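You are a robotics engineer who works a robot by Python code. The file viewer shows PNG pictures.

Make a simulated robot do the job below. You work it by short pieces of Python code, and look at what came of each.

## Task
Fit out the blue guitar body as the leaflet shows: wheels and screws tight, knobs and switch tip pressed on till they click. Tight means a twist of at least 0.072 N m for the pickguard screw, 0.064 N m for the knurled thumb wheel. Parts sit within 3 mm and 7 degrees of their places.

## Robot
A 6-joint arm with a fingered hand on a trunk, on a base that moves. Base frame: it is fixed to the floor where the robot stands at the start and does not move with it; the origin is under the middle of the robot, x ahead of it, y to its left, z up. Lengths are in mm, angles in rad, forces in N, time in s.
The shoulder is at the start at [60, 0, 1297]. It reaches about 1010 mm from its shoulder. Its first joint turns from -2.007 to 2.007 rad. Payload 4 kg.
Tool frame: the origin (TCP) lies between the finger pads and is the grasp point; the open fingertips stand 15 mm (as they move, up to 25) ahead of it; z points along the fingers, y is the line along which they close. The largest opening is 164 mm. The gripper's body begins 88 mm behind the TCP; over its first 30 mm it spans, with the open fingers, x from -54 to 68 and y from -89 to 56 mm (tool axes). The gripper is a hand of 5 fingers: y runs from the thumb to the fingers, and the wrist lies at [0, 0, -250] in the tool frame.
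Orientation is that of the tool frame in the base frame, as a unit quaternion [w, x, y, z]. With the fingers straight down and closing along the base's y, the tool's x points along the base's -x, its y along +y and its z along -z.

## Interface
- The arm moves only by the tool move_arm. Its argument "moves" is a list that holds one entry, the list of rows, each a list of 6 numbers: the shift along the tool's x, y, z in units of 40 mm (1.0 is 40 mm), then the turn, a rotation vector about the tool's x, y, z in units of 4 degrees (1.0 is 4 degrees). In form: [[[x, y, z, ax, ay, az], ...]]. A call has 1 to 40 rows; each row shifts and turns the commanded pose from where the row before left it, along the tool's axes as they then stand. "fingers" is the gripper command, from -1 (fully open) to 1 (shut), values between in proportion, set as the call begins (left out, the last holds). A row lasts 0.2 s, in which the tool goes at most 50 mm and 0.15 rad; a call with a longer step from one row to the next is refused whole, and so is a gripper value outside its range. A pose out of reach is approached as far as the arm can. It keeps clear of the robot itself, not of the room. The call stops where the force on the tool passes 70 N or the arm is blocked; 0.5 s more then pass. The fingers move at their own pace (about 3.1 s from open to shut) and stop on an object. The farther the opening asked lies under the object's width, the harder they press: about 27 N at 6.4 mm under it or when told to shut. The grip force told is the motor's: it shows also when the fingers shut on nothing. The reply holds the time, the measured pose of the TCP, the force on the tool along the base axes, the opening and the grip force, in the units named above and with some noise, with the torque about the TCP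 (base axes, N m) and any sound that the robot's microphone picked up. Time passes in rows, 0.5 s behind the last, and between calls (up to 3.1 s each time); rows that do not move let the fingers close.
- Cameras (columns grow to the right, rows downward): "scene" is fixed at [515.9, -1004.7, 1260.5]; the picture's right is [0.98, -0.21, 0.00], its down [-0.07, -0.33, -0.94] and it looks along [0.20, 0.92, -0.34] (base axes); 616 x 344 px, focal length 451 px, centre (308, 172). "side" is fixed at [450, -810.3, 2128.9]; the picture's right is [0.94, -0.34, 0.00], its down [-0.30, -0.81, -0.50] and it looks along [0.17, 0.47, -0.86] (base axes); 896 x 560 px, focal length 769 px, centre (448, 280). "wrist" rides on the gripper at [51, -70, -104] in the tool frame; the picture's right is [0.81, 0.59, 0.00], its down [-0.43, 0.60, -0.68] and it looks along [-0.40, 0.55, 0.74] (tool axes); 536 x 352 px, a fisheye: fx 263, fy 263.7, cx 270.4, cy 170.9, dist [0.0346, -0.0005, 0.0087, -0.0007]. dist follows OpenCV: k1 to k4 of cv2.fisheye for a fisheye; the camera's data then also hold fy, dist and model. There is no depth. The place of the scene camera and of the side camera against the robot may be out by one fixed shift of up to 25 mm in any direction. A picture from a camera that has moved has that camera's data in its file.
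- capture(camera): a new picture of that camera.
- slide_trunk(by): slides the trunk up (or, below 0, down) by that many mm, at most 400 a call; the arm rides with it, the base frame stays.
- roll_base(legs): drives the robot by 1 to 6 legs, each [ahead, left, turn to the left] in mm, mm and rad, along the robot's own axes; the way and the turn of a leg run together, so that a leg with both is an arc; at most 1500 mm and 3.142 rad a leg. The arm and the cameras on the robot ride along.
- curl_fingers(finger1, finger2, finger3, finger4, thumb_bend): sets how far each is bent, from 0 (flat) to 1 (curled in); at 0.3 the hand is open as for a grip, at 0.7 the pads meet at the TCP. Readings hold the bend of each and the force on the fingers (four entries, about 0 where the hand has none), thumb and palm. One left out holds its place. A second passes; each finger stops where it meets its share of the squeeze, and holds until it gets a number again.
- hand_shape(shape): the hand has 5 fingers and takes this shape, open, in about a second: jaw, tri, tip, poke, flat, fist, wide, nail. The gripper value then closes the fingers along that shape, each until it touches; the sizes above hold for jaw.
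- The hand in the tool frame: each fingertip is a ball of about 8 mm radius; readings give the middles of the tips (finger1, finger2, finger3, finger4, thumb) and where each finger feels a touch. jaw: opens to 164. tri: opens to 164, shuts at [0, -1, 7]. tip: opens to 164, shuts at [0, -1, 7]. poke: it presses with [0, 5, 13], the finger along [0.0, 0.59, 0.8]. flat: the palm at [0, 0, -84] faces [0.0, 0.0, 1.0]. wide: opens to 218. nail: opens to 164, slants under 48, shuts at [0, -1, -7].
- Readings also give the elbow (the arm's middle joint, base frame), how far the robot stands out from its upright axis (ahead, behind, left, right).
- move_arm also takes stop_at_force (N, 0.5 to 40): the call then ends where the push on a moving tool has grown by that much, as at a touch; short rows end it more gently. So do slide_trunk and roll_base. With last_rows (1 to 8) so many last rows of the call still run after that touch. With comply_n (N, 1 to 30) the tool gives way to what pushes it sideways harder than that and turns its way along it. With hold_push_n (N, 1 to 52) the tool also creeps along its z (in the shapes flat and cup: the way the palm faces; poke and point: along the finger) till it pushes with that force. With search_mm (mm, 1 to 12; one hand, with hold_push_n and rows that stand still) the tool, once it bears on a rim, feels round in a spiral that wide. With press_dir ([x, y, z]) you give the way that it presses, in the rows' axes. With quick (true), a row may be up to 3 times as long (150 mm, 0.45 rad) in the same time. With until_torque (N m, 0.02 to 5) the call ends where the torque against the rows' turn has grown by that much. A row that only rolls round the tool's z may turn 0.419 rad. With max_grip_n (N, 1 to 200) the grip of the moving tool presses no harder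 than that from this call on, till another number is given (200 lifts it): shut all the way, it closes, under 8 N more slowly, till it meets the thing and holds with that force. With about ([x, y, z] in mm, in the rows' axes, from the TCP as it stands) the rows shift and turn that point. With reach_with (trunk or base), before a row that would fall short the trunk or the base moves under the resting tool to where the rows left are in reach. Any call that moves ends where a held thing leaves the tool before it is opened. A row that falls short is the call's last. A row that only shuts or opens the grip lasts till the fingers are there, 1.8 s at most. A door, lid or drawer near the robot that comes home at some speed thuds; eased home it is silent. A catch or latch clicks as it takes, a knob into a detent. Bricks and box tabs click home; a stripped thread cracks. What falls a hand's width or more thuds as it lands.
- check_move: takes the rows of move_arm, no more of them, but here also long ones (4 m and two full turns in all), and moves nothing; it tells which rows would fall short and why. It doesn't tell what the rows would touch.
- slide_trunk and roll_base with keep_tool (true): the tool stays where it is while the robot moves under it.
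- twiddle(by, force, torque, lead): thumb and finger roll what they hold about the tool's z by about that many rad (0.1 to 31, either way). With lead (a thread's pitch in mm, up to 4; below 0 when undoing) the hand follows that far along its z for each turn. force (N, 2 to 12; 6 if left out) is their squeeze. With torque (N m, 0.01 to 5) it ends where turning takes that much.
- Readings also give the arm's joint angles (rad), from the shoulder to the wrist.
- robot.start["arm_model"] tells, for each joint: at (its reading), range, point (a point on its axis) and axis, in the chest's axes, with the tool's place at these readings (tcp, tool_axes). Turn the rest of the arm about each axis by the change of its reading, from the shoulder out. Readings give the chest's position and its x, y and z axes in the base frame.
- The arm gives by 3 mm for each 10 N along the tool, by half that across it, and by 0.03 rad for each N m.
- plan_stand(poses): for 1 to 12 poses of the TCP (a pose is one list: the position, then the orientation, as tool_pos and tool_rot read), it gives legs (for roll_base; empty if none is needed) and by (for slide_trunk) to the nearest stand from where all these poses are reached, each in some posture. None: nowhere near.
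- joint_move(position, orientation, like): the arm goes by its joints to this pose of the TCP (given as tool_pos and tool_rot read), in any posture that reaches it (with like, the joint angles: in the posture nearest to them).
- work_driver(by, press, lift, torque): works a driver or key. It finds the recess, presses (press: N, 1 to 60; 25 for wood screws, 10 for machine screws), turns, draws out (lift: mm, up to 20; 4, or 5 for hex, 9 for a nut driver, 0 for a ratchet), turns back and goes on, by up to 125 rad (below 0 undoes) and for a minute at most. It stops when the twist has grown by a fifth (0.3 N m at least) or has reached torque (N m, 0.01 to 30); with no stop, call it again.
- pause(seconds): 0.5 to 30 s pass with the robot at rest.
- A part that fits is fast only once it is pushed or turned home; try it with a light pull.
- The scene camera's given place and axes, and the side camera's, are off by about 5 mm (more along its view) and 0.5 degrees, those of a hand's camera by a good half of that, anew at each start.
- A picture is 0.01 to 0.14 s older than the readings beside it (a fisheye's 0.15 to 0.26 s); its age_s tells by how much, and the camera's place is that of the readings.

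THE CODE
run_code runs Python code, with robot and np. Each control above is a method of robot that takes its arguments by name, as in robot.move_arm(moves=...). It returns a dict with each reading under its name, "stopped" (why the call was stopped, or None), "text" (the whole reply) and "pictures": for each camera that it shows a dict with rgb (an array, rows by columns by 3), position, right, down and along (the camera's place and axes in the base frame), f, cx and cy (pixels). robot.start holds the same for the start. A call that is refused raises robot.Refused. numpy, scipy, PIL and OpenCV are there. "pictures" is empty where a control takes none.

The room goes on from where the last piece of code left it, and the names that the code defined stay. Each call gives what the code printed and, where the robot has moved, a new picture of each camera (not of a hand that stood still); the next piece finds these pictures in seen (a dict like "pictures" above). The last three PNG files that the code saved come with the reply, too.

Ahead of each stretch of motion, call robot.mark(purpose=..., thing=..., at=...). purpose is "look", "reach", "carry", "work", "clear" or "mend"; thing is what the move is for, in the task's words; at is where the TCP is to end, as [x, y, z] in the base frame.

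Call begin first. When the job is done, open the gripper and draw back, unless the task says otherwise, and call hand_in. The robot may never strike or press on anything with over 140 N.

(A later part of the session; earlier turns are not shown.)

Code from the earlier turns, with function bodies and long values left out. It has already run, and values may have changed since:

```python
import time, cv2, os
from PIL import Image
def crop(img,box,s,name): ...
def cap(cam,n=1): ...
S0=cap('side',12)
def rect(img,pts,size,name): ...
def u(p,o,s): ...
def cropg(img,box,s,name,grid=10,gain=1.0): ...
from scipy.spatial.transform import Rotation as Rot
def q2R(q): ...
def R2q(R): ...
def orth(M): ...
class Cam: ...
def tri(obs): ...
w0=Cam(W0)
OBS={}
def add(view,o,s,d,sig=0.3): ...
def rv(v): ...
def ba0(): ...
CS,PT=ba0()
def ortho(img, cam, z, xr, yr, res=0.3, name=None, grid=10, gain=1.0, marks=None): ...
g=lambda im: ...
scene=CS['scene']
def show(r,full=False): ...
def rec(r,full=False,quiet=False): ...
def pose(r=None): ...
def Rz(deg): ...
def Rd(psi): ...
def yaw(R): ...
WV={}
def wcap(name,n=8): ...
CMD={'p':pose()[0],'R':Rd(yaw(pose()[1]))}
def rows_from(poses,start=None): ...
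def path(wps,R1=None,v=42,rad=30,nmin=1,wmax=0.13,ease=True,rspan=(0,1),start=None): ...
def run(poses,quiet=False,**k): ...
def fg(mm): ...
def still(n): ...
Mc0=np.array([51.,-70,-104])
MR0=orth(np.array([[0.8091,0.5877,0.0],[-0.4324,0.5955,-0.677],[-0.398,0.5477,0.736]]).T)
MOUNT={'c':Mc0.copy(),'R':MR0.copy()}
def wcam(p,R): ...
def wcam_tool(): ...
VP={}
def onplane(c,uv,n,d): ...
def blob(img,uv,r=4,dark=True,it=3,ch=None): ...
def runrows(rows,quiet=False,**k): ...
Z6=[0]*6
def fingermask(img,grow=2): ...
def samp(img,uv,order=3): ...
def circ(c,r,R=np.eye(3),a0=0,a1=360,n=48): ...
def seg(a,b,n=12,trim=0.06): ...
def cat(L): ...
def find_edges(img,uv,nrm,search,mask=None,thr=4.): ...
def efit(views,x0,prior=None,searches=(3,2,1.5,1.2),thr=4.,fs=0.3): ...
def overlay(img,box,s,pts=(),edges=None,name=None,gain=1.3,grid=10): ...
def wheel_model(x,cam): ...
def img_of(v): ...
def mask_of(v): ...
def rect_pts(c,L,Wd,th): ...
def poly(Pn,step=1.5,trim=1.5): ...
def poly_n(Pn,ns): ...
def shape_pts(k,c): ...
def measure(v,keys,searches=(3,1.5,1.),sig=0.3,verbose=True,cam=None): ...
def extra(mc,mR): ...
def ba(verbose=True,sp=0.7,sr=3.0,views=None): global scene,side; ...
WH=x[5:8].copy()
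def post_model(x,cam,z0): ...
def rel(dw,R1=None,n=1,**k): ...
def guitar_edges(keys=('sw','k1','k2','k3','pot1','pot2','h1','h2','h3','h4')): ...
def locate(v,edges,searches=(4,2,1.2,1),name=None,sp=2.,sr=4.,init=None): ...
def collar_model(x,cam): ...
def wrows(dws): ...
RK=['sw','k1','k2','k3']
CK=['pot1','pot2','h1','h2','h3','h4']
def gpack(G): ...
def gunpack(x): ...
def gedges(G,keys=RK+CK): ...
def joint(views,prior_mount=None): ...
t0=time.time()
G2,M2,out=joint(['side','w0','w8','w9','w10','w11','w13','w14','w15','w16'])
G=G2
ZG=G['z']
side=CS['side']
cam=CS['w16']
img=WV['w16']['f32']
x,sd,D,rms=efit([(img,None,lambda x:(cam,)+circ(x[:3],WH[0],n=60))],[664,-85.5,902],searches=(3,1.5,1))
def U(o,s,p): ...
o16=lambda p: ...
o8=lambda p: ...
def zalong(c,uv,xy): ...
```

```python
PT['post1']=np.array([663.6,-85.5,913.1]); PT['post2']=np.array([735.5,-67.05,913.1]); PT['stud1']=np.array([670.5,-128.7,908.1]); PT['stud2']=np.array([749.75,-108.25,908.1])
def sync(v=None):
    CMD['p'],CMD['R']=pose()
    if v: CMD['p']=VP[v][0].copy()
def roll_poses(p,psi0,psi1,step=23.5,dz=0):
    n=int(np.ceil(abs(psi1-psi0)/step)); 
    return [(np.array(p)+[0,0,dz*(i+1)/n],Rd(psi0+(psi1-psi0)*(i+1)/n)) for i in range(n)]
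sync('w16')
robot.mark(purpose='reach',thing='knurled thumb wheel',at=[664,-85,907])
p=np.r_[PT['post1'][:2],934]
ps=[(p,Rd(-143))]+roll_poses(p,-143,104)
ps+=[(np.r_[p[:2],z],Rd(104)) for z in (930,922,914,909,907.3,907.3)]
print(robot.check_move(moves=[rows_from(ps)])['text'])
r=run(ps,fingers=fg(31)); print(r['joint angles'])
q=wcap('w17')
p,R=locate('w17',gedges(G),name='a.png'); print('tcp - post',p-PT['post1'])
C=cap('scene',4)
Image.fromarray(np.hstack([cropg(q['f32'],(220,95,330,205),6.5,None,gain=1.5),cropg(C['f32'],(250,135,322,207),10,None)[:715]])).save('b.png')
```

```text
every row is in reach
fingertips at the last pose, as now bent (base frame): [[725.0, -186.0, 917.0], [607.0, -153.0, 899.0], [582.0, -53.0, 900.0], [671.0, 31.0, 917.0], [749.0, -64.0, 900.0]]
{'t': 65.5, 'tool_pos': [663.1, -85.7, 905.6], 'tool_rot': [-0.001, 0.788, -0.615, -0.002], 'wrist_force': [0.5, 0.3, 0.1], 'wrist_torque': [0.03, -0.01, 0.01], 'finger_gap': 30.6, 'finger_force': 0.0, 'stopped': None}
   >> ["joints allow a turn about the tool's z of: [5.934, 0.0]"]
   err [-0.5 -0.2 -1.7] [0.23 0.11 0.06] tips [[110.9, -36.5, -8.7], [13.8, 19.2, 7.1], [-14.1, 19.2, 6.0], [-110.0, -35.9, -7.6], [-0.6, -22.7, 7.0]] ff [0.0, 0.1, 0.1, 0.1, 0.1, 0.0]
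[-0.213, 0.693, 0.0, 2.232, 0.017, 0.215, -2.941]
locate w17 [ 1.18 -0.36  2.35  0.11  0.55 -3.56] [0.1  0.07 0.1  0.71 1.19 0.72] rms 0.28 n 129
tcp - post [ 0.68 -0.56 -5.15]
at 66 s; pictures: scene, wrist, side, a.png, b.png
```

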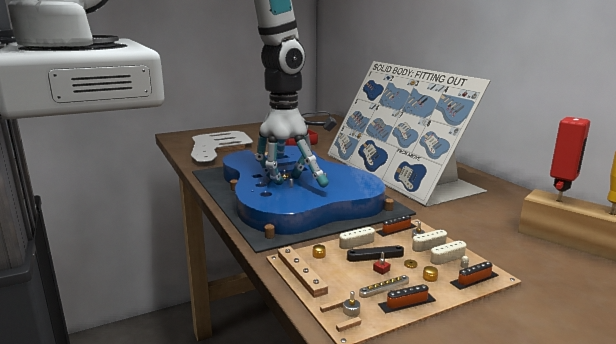

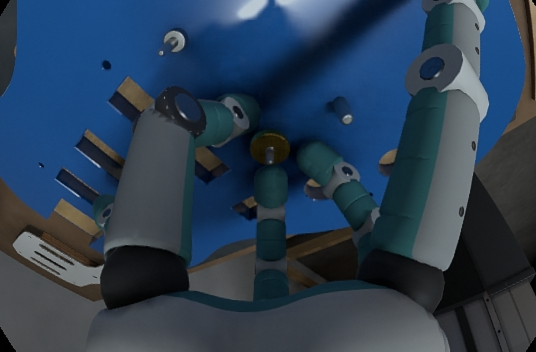

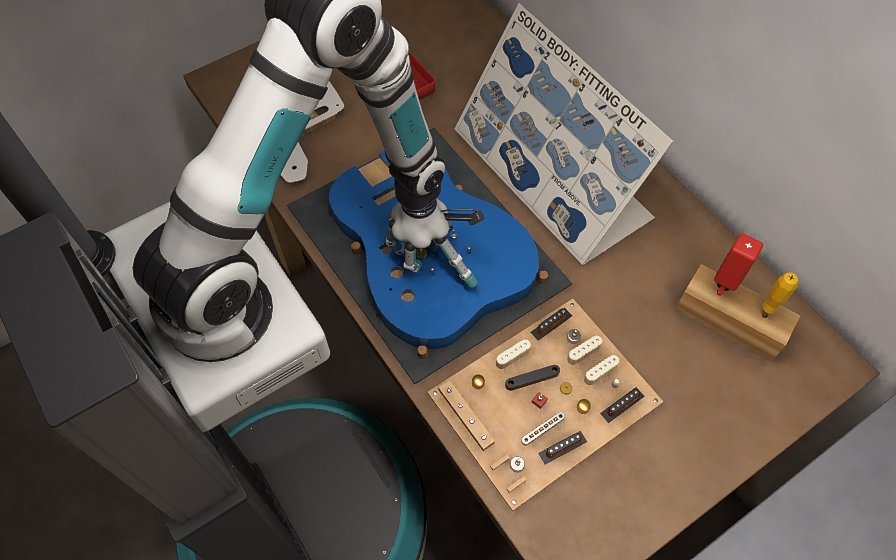

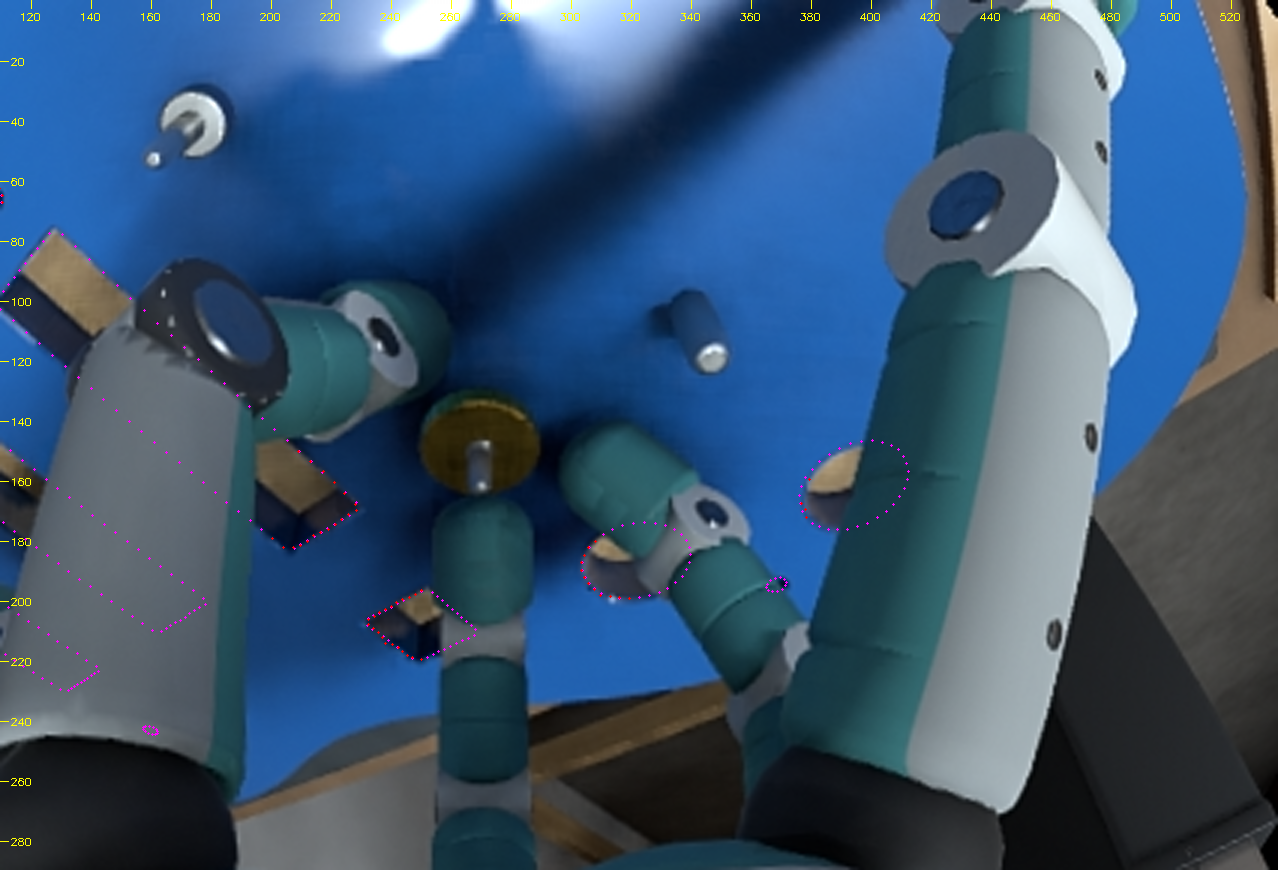

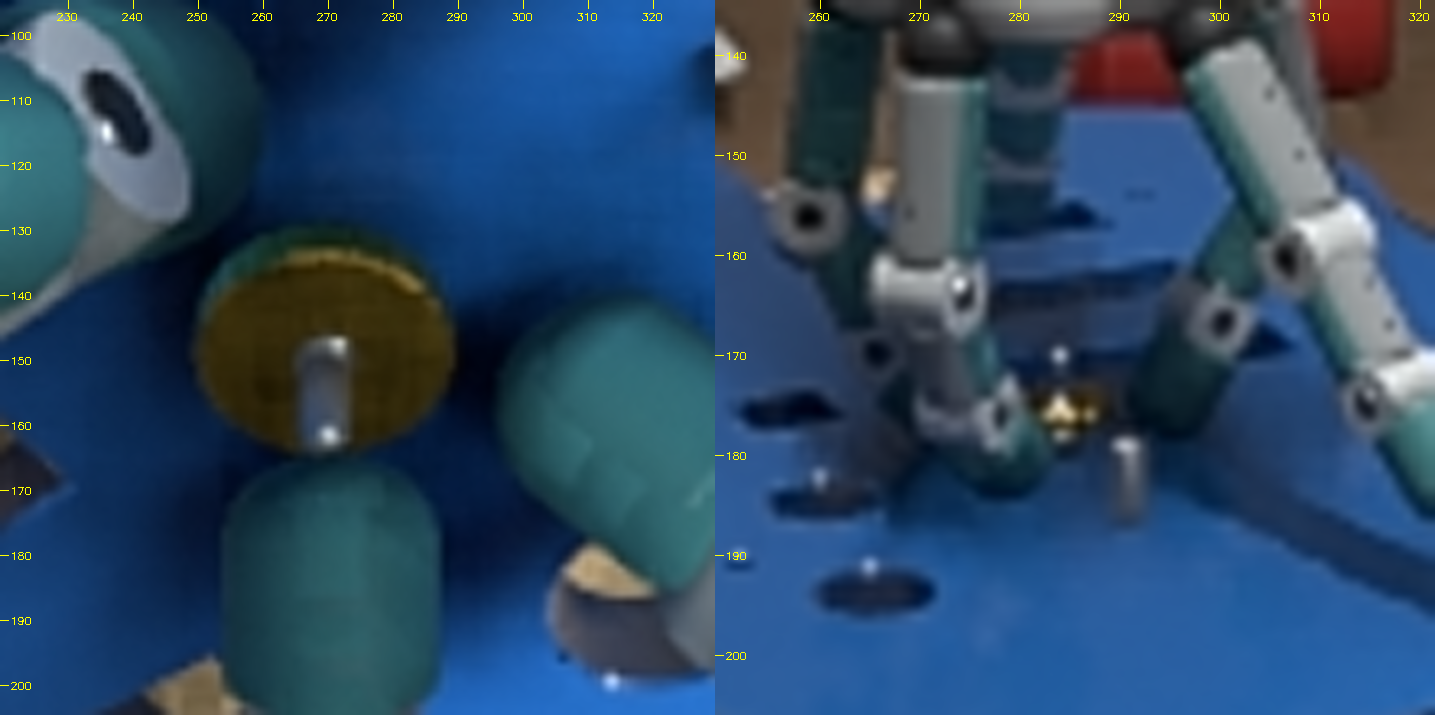

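```python
for v in ('w8','w9','w13','w16','w17'):
    c=Cam(WV[v]); Rg=c.R@MR0.T; print(v,'pic',c.c-Rg@Mc0,'read',WV[v]['pose'][0],'vis',VP[v][0])
robot.mark(purpose='work',thing='knurled thumb wheel',at=[664,-85,906])
CMD['p']=VP['w17'][0].copy(); CMD['R']=Rd(104)
p=np.r_[PT['post1'][:2],CMD['p'][2]-0.3]; p[:2]+=0.3*(CMD['p'][:2]-p[:2])
r=run([(p,Rd(104))]*4,fingers=1,max_grip_n=9)
q=wcap('w18')
cropg(q['f32'],(220,95,330,205),7,'b.png',gain=1.5);
```

```text
w8 pic [665.46 -85.16 936.26] read [666.7 -85.1 937.1] vis [666.61 -85.53 937.29]
w9 pic [662.26 -86.59 919.32] read [663.1 -87.3 919.5] vis [663.16 -85.91 919.54]
w13 pic [662.52 -85.92 901.54] read [664.3 -85.8 901.4] vis [663.83 -86.28 901.78]
w16 pic [664.25 -84.07 934.81] read [664.2 -83.8 936. ] vis [664.37 -83.64 935.76]
w17 pic [663.3  -86.54 906.4 ] read [663.1 -85.7 905.6] vis [664.28 -86.06 907.95]
{'t': 67.3, 'tool_pos': [662.4, -85.1, 905.5], 'tool_rot': [-0.001, 0.788, -0.615, -0.002], 'wrist_force': [1.6, 0.4, -0.7], 'wrist_torque': [0.0, 0.0, 0.02], 'finger_gap': 17.6, 'finger_force': 8.9, 'stopped': None}
   >> ['mean force: [1.67, 1.14, -0.15]', 'touch: [-, [6.6, 8.3, 6.5], [-5.6, 8.5, 6.3], -, [0.6, -12.6, 6.8]]', "joints allow a turn about the tool's z of: [5.934, 0.0]"]
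   err [-1.4   0.57 -2.15] [0.23 0.11 0.06] tips [[95.3, -31.3, 1.6], [9.6, 13.2, 5.7], [-8.8, 13.1, 5.3], [-95.9, -30.8, 2.3], [0.2, -17.3, 7.4]] ff [0.0, 4.9, 4.7, 0.1, 10.3, 0.0]
at 67 s; pictures: scene, wrist, side, b.png
```

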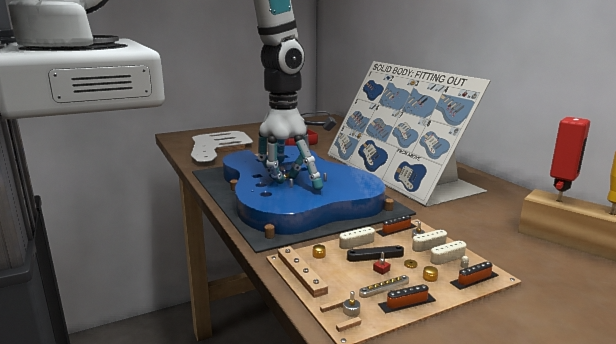

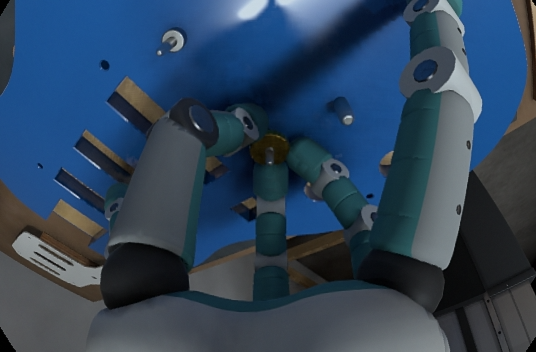

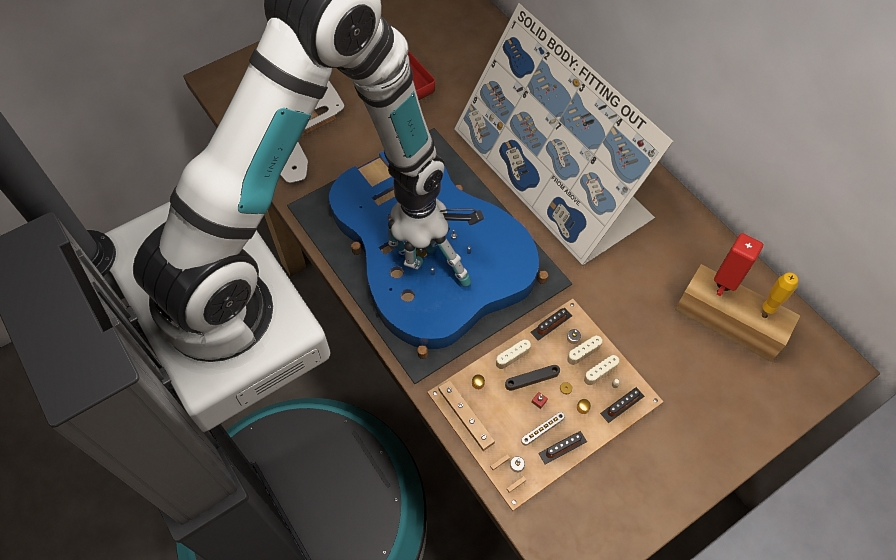

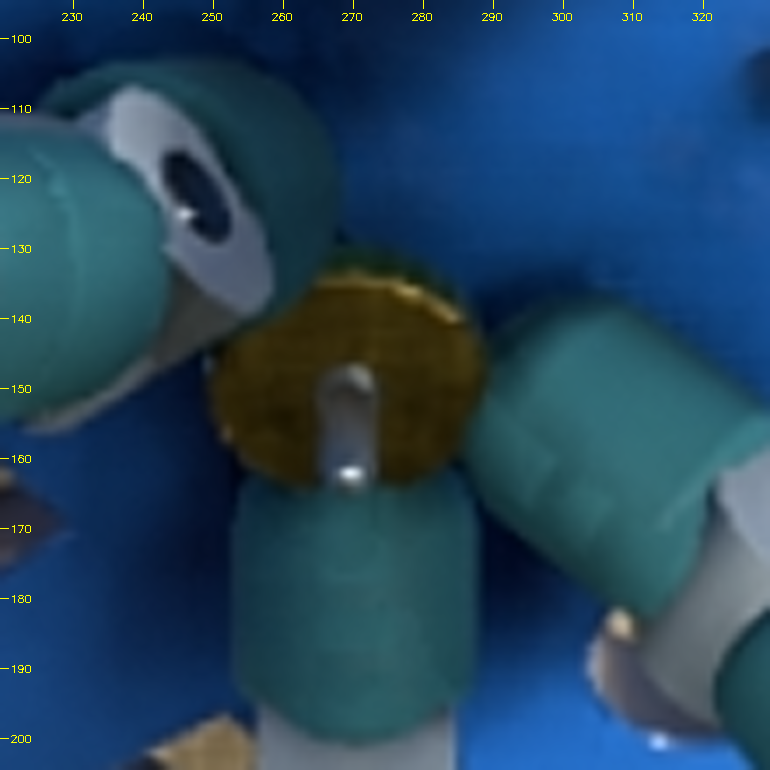

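```python
def stroke(psi0,psi1,step=23.7,lead=2,**k):
    n=int(np.ceil(abs(psi1-psi0)/step)); a=(psi0-psi1)/n/4
    rows=[Z6]*lead+[[0,0,0,0,0,a]]*n
    r=robot.move_arm(moves=[rows],**k); rec(r); 
    CMD['R']=Rd(psi1) if not r['stopped'] else Rd(yaw(pose()[1]))
    print('  yaw',round(yaw(pose()[1]),1),'j7',r['joint angles'][6],r['fingertips'],r['finger forces']); return r
r=stroke(104,-226,lead=1,max_grip_n=5,until_torque=0.07)
q=wcap('w19')
p,R=locate('w19',gedges(G),name='a.png'); print('tcp - post',p-PT['post1'])
cropg(q['f32'],(220,95,330,205),7,'b.png',gain=1.5);
```

```text
{'t': 69.1, 'tool_pos': [662.6, -85.4, 906.0], 'tool_rot': [0.002, -0.021, 1.0, 0.001], 'wrist_force': [-0.7, -0.4, 0.7], 'wrist_torque': [0.04, -0.02, -0.16], 'finger_gap': 15.9, 'finger_force': 4.8, 'stopped': 'stopped in row 7: the torque grew by the amount asked; the commanded pose is now the measured one'}
   >> ['touch: [-, [5.1, 9.9, 7.0], [-6.3, 8.9, 7.8], [-88.8, -29.1, 0.7], [0.9, -10.2, 6.9]]', "joints allow a turn about the tool's z of: [4.189, -1.92]", 'stopped in row 7: the torque grew by the amount asked; the commanded pose is now the measured one']
  yaw 2.4 j7 -1.147 [[92.5, -30.1, 2.8], [10.5, 14.2, 7.5], [-10.6, 14.9, 7.2], [-94.2, -33.9, 1.6], [0.6, -15.9, 6.9]] [0.1, 3.7, 3.1, 2.1, 3.8, 0.1]
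locate w19 [ 0.5  -0.03 -2.42 -6.71  3.25 -3.1 ] [0.08 0.17 0.24 1.41 1.78 1.48] rms 0.43 n 51
tcp - post [-0.5   0.07 -9.52]
at 69 s; pictures: scene, wrist, side, a.png, b.png
```

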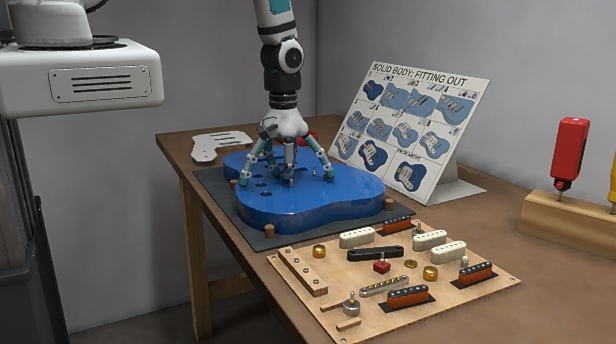

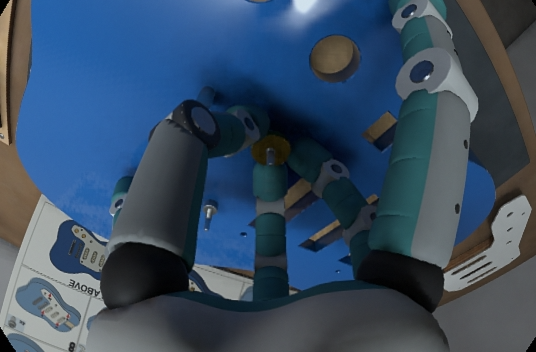

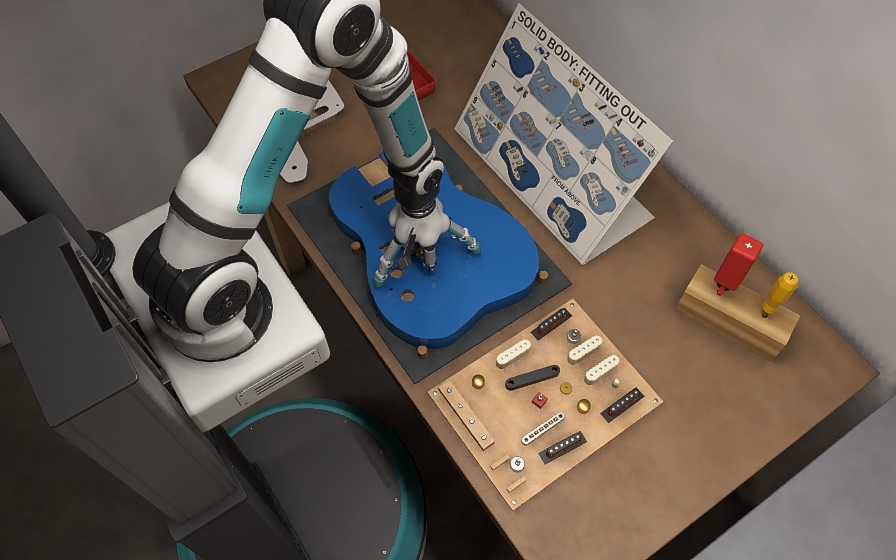

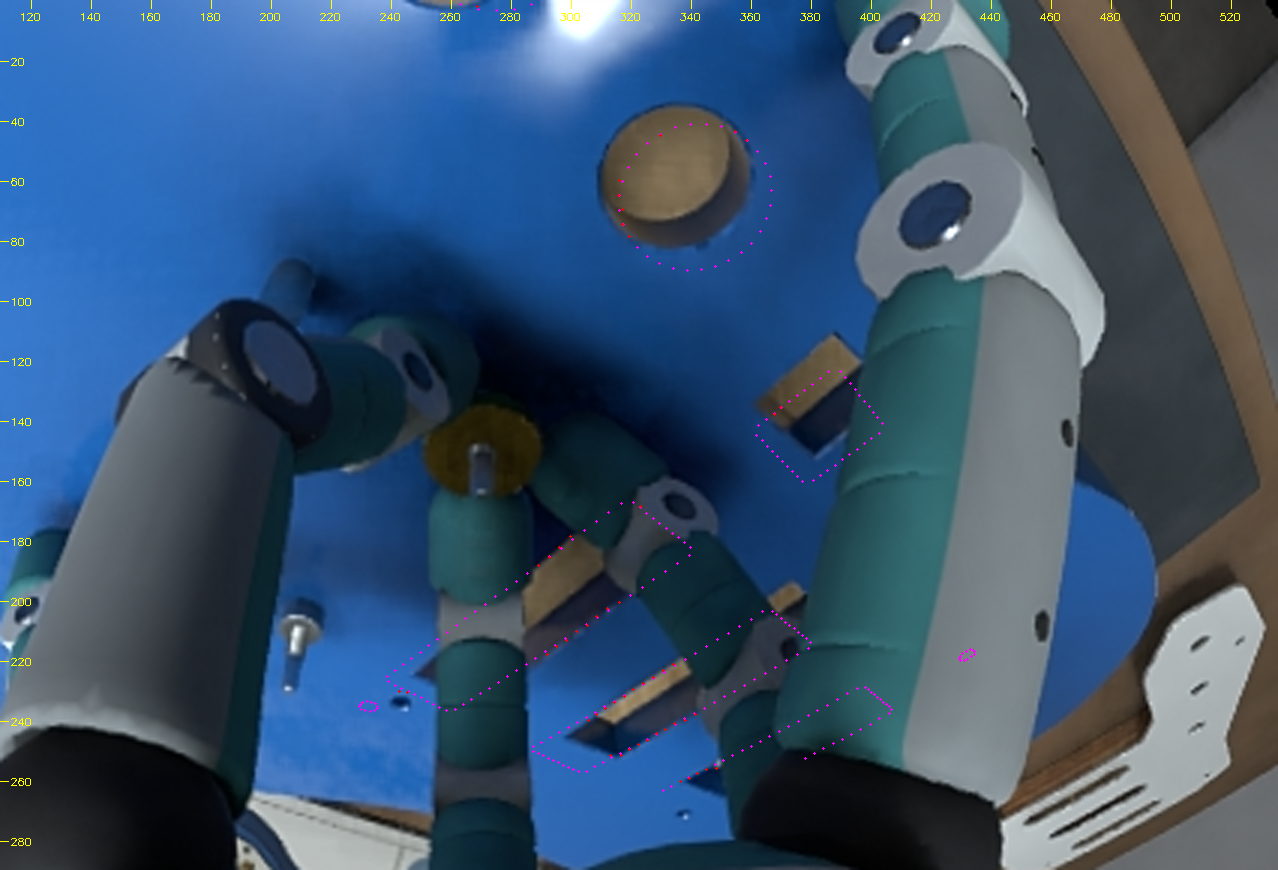

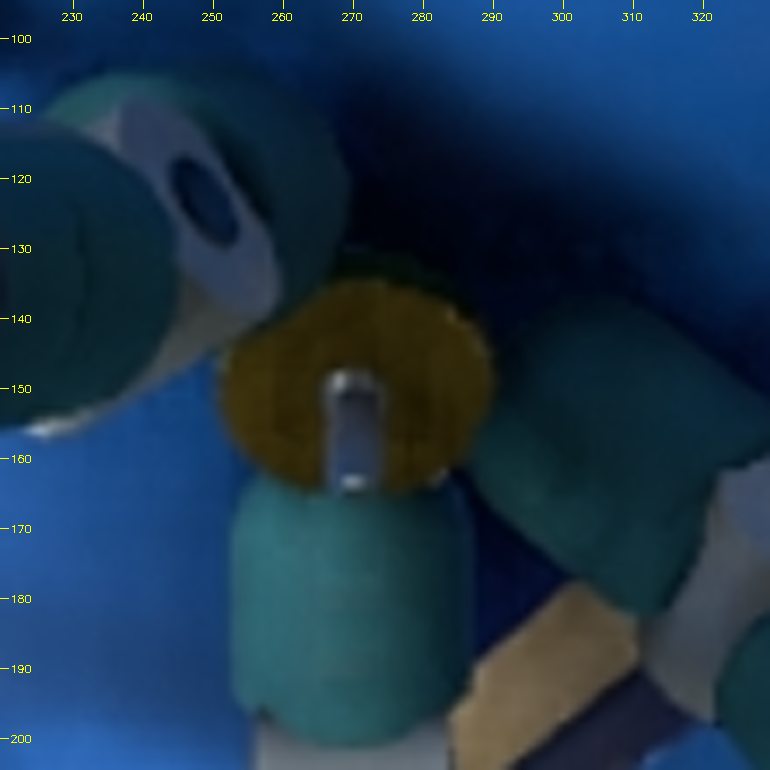

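```python
S=cap('side',4); C=cap('scene',4)
P_=gedges(G)[0]
i1=overlay(S['f32'],(330,140,560,370),4,[side.proj(P_)],gain=1.1)
Image.fromarray(i1).save('a.png')
d=np.abs(S['f32']/S['f32'][400:500,700:800].mean()-S0['f32']/S0['f32'][400:500,700:800].mean()).sum(2)
cropg(np.dstack([d*200]*3),(300,120,600,400),3,'b.png')
print(yaw(Cam(WV['w19']).R@MR0.T), WV['w19']['age_s'])
p,R=WV['w19']['pose']
for dpsi in (-4,4): locate('w19',gedges(G),init=(p,Rz(dpsi)@R),sr=30)
```

```text
2.392273944080219 0.185
locate w19 [  0.6   -0.63   0.8   -3.31   2.08 -17.35] [0.05 0.08 0.18 1.42 1.45 0.69] rms 0.25 n 115
locate w19 [ 0.19 -0.27  0.1  -4.64 26.34  3.56] [0.21 0.17 0.38 4.51 4.   3.44] rms 0.31 n 18
at 69 s; pictures: a.png, b.png
```

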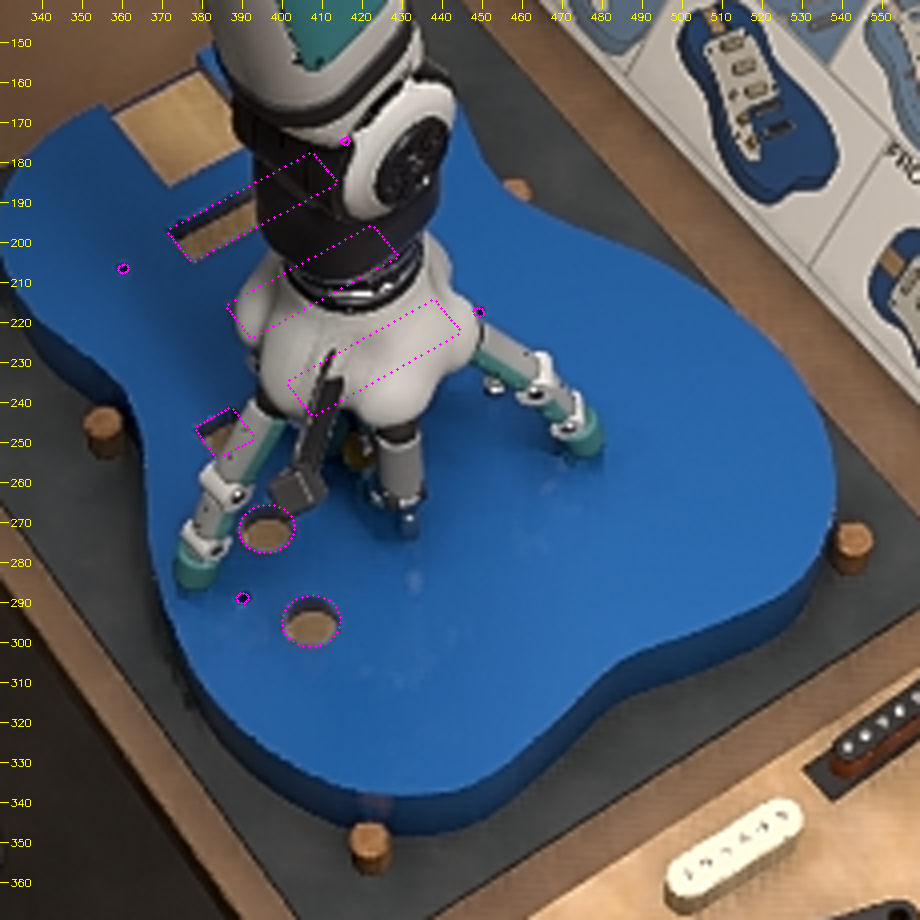

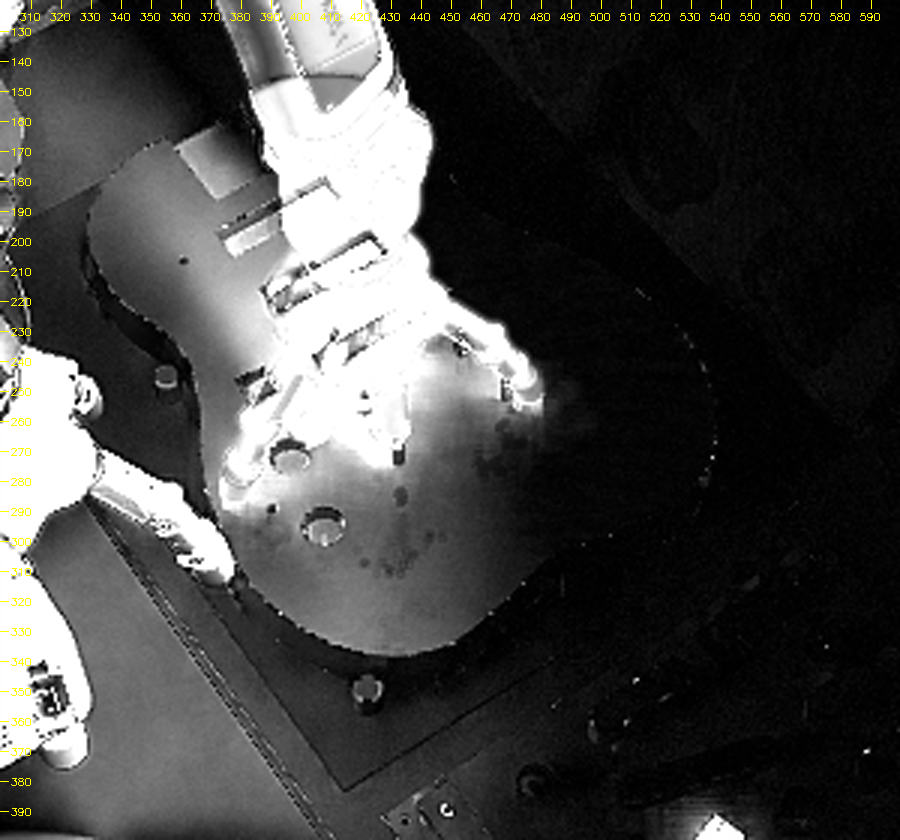

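```python
r=runrows([Z6]*4,fingers=fg(17.5),max_grip_n=6)
print(r['bend'],yaw(pose()[1]))
```

```text
{'t': 70.3, 'tool_pos': [663.8, -84.4, 906.8], 'tool_rot': [0.002, -0.021, 1.0, 0.001], 'wrist_force': [1.2, -1.5, 0.2], 'wrist_torque': [0.05, 0.03, -0.05], 'finger_gap': 17.0, 'finger_force': 0.1, 'stopped': None}
   >> ['mean force: [-0.11, -0.64, 0.28]', 'touch: [-, [9.4, 11.6, 12.8], -, [-87.6, -30.2, 1.3], [0.6, -10.1, 6.6]]', "joints allow a turn about the tool's z of: [4.189, -1.92]"]
   tips [[92.5, -30.1, 2.8], [9.4, 15.5, 6.4], [-10.5, 15.2, 6.5], [-94.3, -34.3, 0.3], [0.2, -16.9, 6.8]] ff [0.1, 1.5, 0.0, 0.5, 0.9, 0.0] tilt [ 0.12 -0.23 -0.  ]
[0.24, 0.65, 0.65, 0.22, 0.66] 2.4062907555031163
at 70 s; pictures: scene, wrist, side
```

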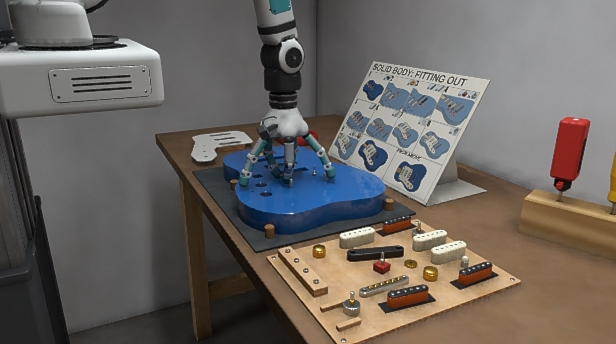

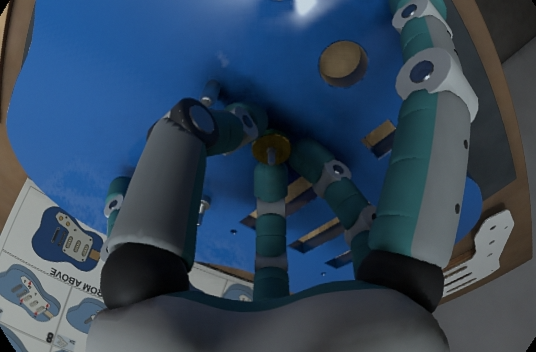

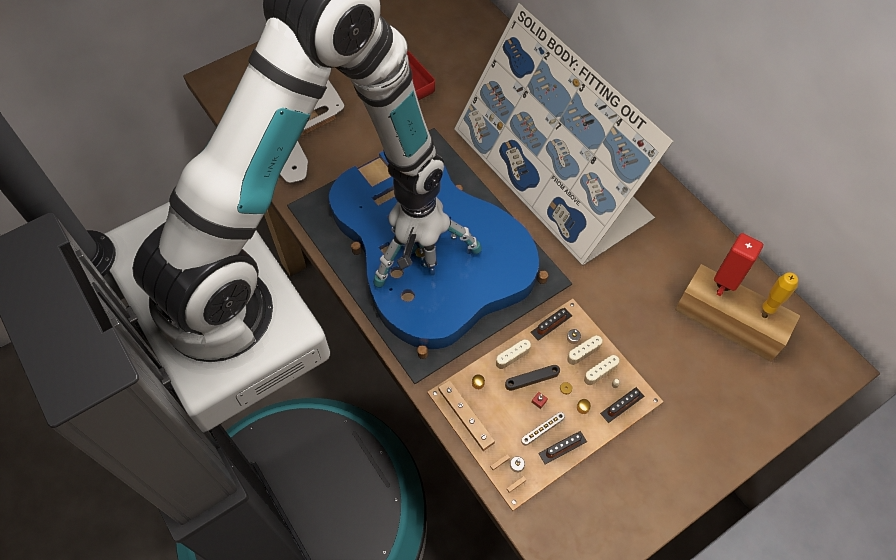

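```python
r=rec(robot.curl_fingers(finger1=0,finger2=0.7,finger3=0.7,finger4=0,thumb_bend=0.7),True)
q=wcap('w20')
cropg(q['f32'],(220,95,330,205),7,'b.png',gain=1.5);
```

```text
t: 71.3
tool_pos: [663.7, -85.7, 907.5]
tool_rot: [0.002, -0.021, 1.0, 0.0]
wrist_force: [-0.7, -2.6, 4.5]
mean force: [-0.14, -0.96, 2.97]
wrist_torque: [-0.07, 0.06, -0.06]
finger_gap: 88.7
finger_force: 4.7
shape: fingers
bend: [0.16, 0.64, 0.65, 0.14, 0.69]
finger forces: [0.1, 1.2, 1.1, 0.1, 6.4, 0.1]
fingertips: [[101.5, -33.0, -2.8], [10.6, 14.5, 7.7], [-9.7, 14.0, 7.9], [-104.4, -37.9, -4.9], [-0.2, -16.6, 8.7]]
touch: [-, [5.9, 10.1, 8.0], [-5.3, 9.3, 7.8], -, [0.7, -12.9, 12.3]]
joint angles: [-0.218, 0.688, 0.0, 2.234, -0.01, 0.215, -1.138]
elbow: [551.1, -142.2, 1544.2]
trunk travel left (down, up): [-825.0, 165.0]
robot x, y, heading: [265.0, -274.8, 0.251]
stands out: [540.0, 309.0, 317.0, 308.0]
chest position: [265.3, -270.9, 1296.3]
chest axes: [[0.969, 0.2469, -0.0011], [-0.2469, 0.969, -0.001], [0.0008, 0.0012, 1.0]]
at 71 s; pictures: scene, wrist, side, b.png
```

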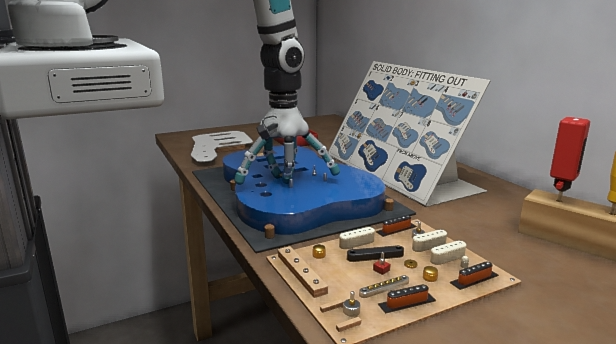

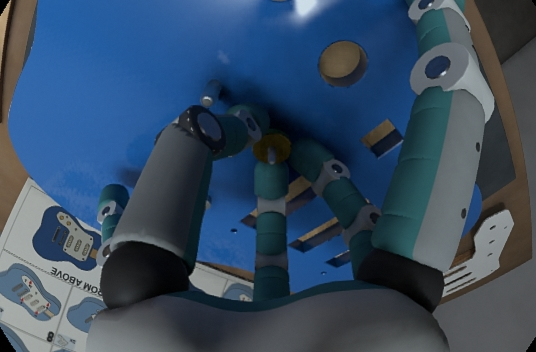

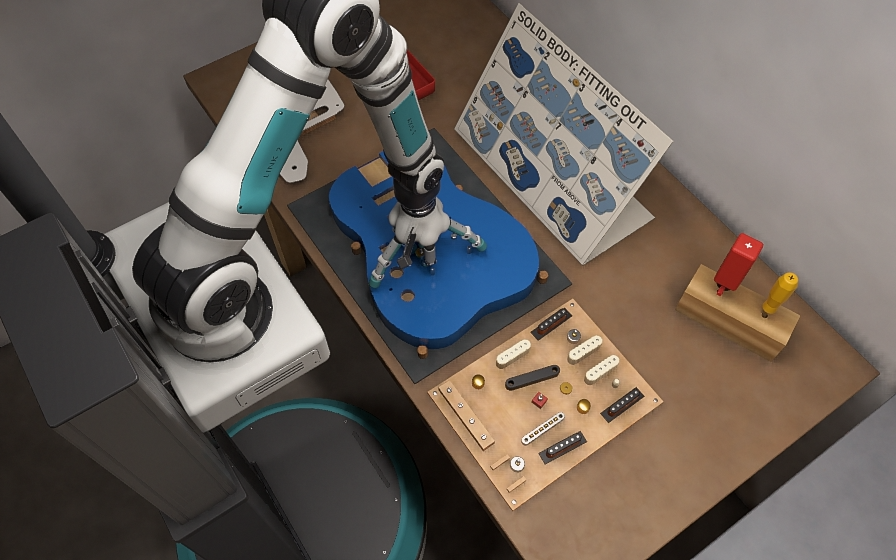

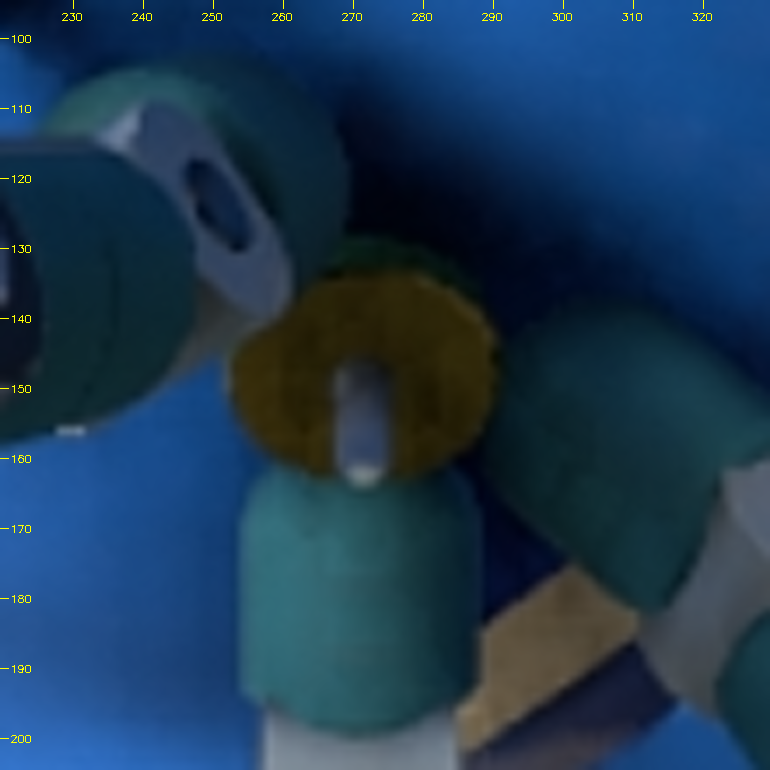

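```python
CMD['R']=Rd(2.4)
r=runrows([[0,0,-1.3/40,0,0,0],Z6])
r=stroke(2.4,-226,lead=0,until_torque=0.07)
print(r['bend'])
```

```text
{'t': 71.8, 'tool_pos': [663.7, -85.7, 907.5], 'tool_rot': [0.002, -0.021, 1.0, 0.0], 'wrist_force': [0.4, -1.4, 5.1], 'wrist_torque': [-0.1, 0.0, 0.0], 'finger_gap': 90.4, 'finger_force': 4.6, 'stopped': None}
   >> ['touch: [-, [6.0, 9.5, 8.3], [-6.6, 9.4, 7.8], -, [0.8, -14.1, 12.8]]', "joints allow a turn about the tool's z of: [4.189, -1.92]"]
   tips [[102.7, -33.1, -3.7], [10.6, 14.5, 7.7], [-9.7, 14.0, 7.9], [-105.2, -37.4, -5.8], [-0.2, -16.6, 8.7]] ff [0.0, 1.1, 1.2, 0.1, 6.6, 0.0] tilt [ 0.   -0.23  0.01]
{'t': 74.3, 'tool_pos': [664.1, -84.7, 907.8], 'tool_rot': [-0.005, 0.921, -0.39, 0.004], 'wrist_force': [-0.8, 1.3, 2.4], 'wrist_torque': [0.0, 0.01, 0.03], 'finger_gap': 99.6, 'finger_force': 3.8, 'stopped': None}
   >> ['touch: [-, [5.4, 14.2, 16.4], [-6.6, 9.1, 9.0], -, [0.7, -10.9, 10.1]]', "joints allow a turn about the tool's z of: [0.175, -5.76]"]
  yaw 134.1 j7 2.831 [[111.3, -36.2, -10.4], [11.2, 14.1, 9.5], [-10.9, 14.3, 8.2], [-109.6, -38.1, -10.0], [-0.2, -16.6, 8.7]] [0.1, 3.2, 1.5, 0.0, 3.4, 0.0]
[0.03, 0.64, 0.65, 0.08, 0.69]
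at 74 s; pictures: scene, wrist, side
```

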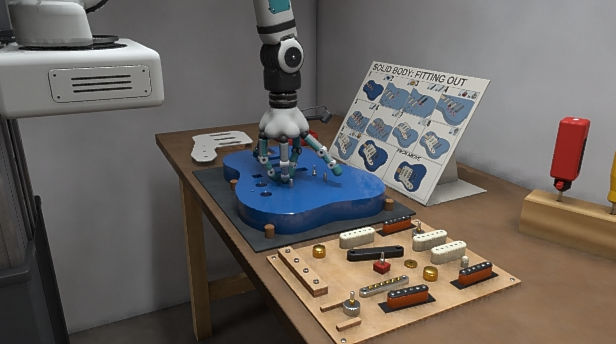

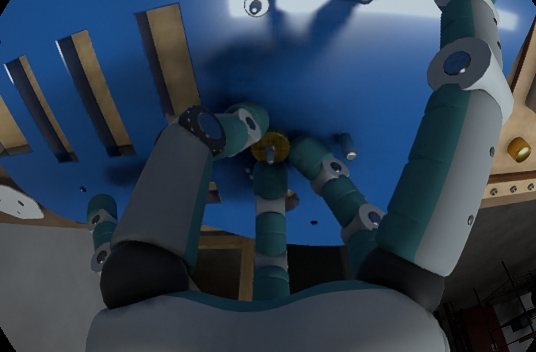

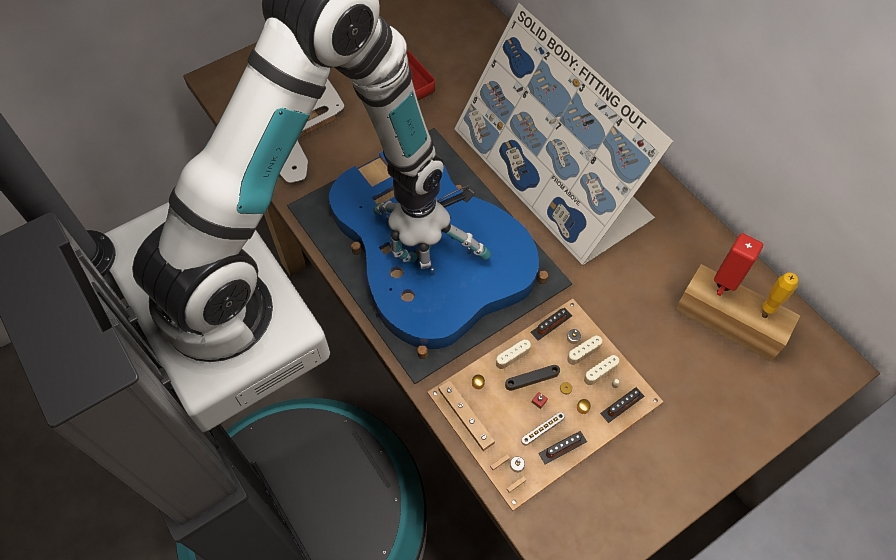

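```python
def wheel_height(v,post,name=None,z0=902):
    cam=CS[v]; img=img_of(v); xy=PT[post][:2]
    tip=blob(img,cam.proj(PT[post]),3,False)
    x,sd,D,rms=efit([(img,fingermask(img,1),lambda x:(cam,)+circ(np.r_[x[:2],x[2]],WH[0],n=72))],np.r_[xy,z0],prior=lambda x:(x[:2]-xy)/0.08,searches=(2.5,1.5,1),thr=3)
    print(v,'wheel top',x,sd,'tip',zalong(cam,tip,xy), 'len',zalong(cam,tip,xy)[2]-x[2])
    return overlay(img,(235,115,305,185),9,[cam.proj(circ(x,WH[0])[0]),tip],D[0],name=name,gain=1.8)
q=wcap('w21'); p,R=locate('w21',gedges(G),name='a.png',sr=8); print(p-PT['post1'])
Image.fromarray(np.hstack([wheel_height('w17','post1',z0=903),wheel_height('w21','post1')])).save('b.png')
```

```text
locate w21 [ 0.37 -0.7   0.63  3.21 -2.49 29.43] [0.06 0.05 0.1  0.56 1.08 0.52] rms 0.29 n 188
[ 0.87  0.1  -4.67]
w17 wheel top [663.66 -85.53 903.39] [0.07 0.04 0.11] tip [663.49 -85.76 913.22] len 9.822035331723555
w21 wheel top [663.64 -85.49 902.39] [0.08 0.04 0.12] tip [663.67 -85.92 913.57] len 11.1875210864971
at 74 s; pictures: a.png, b.png
```

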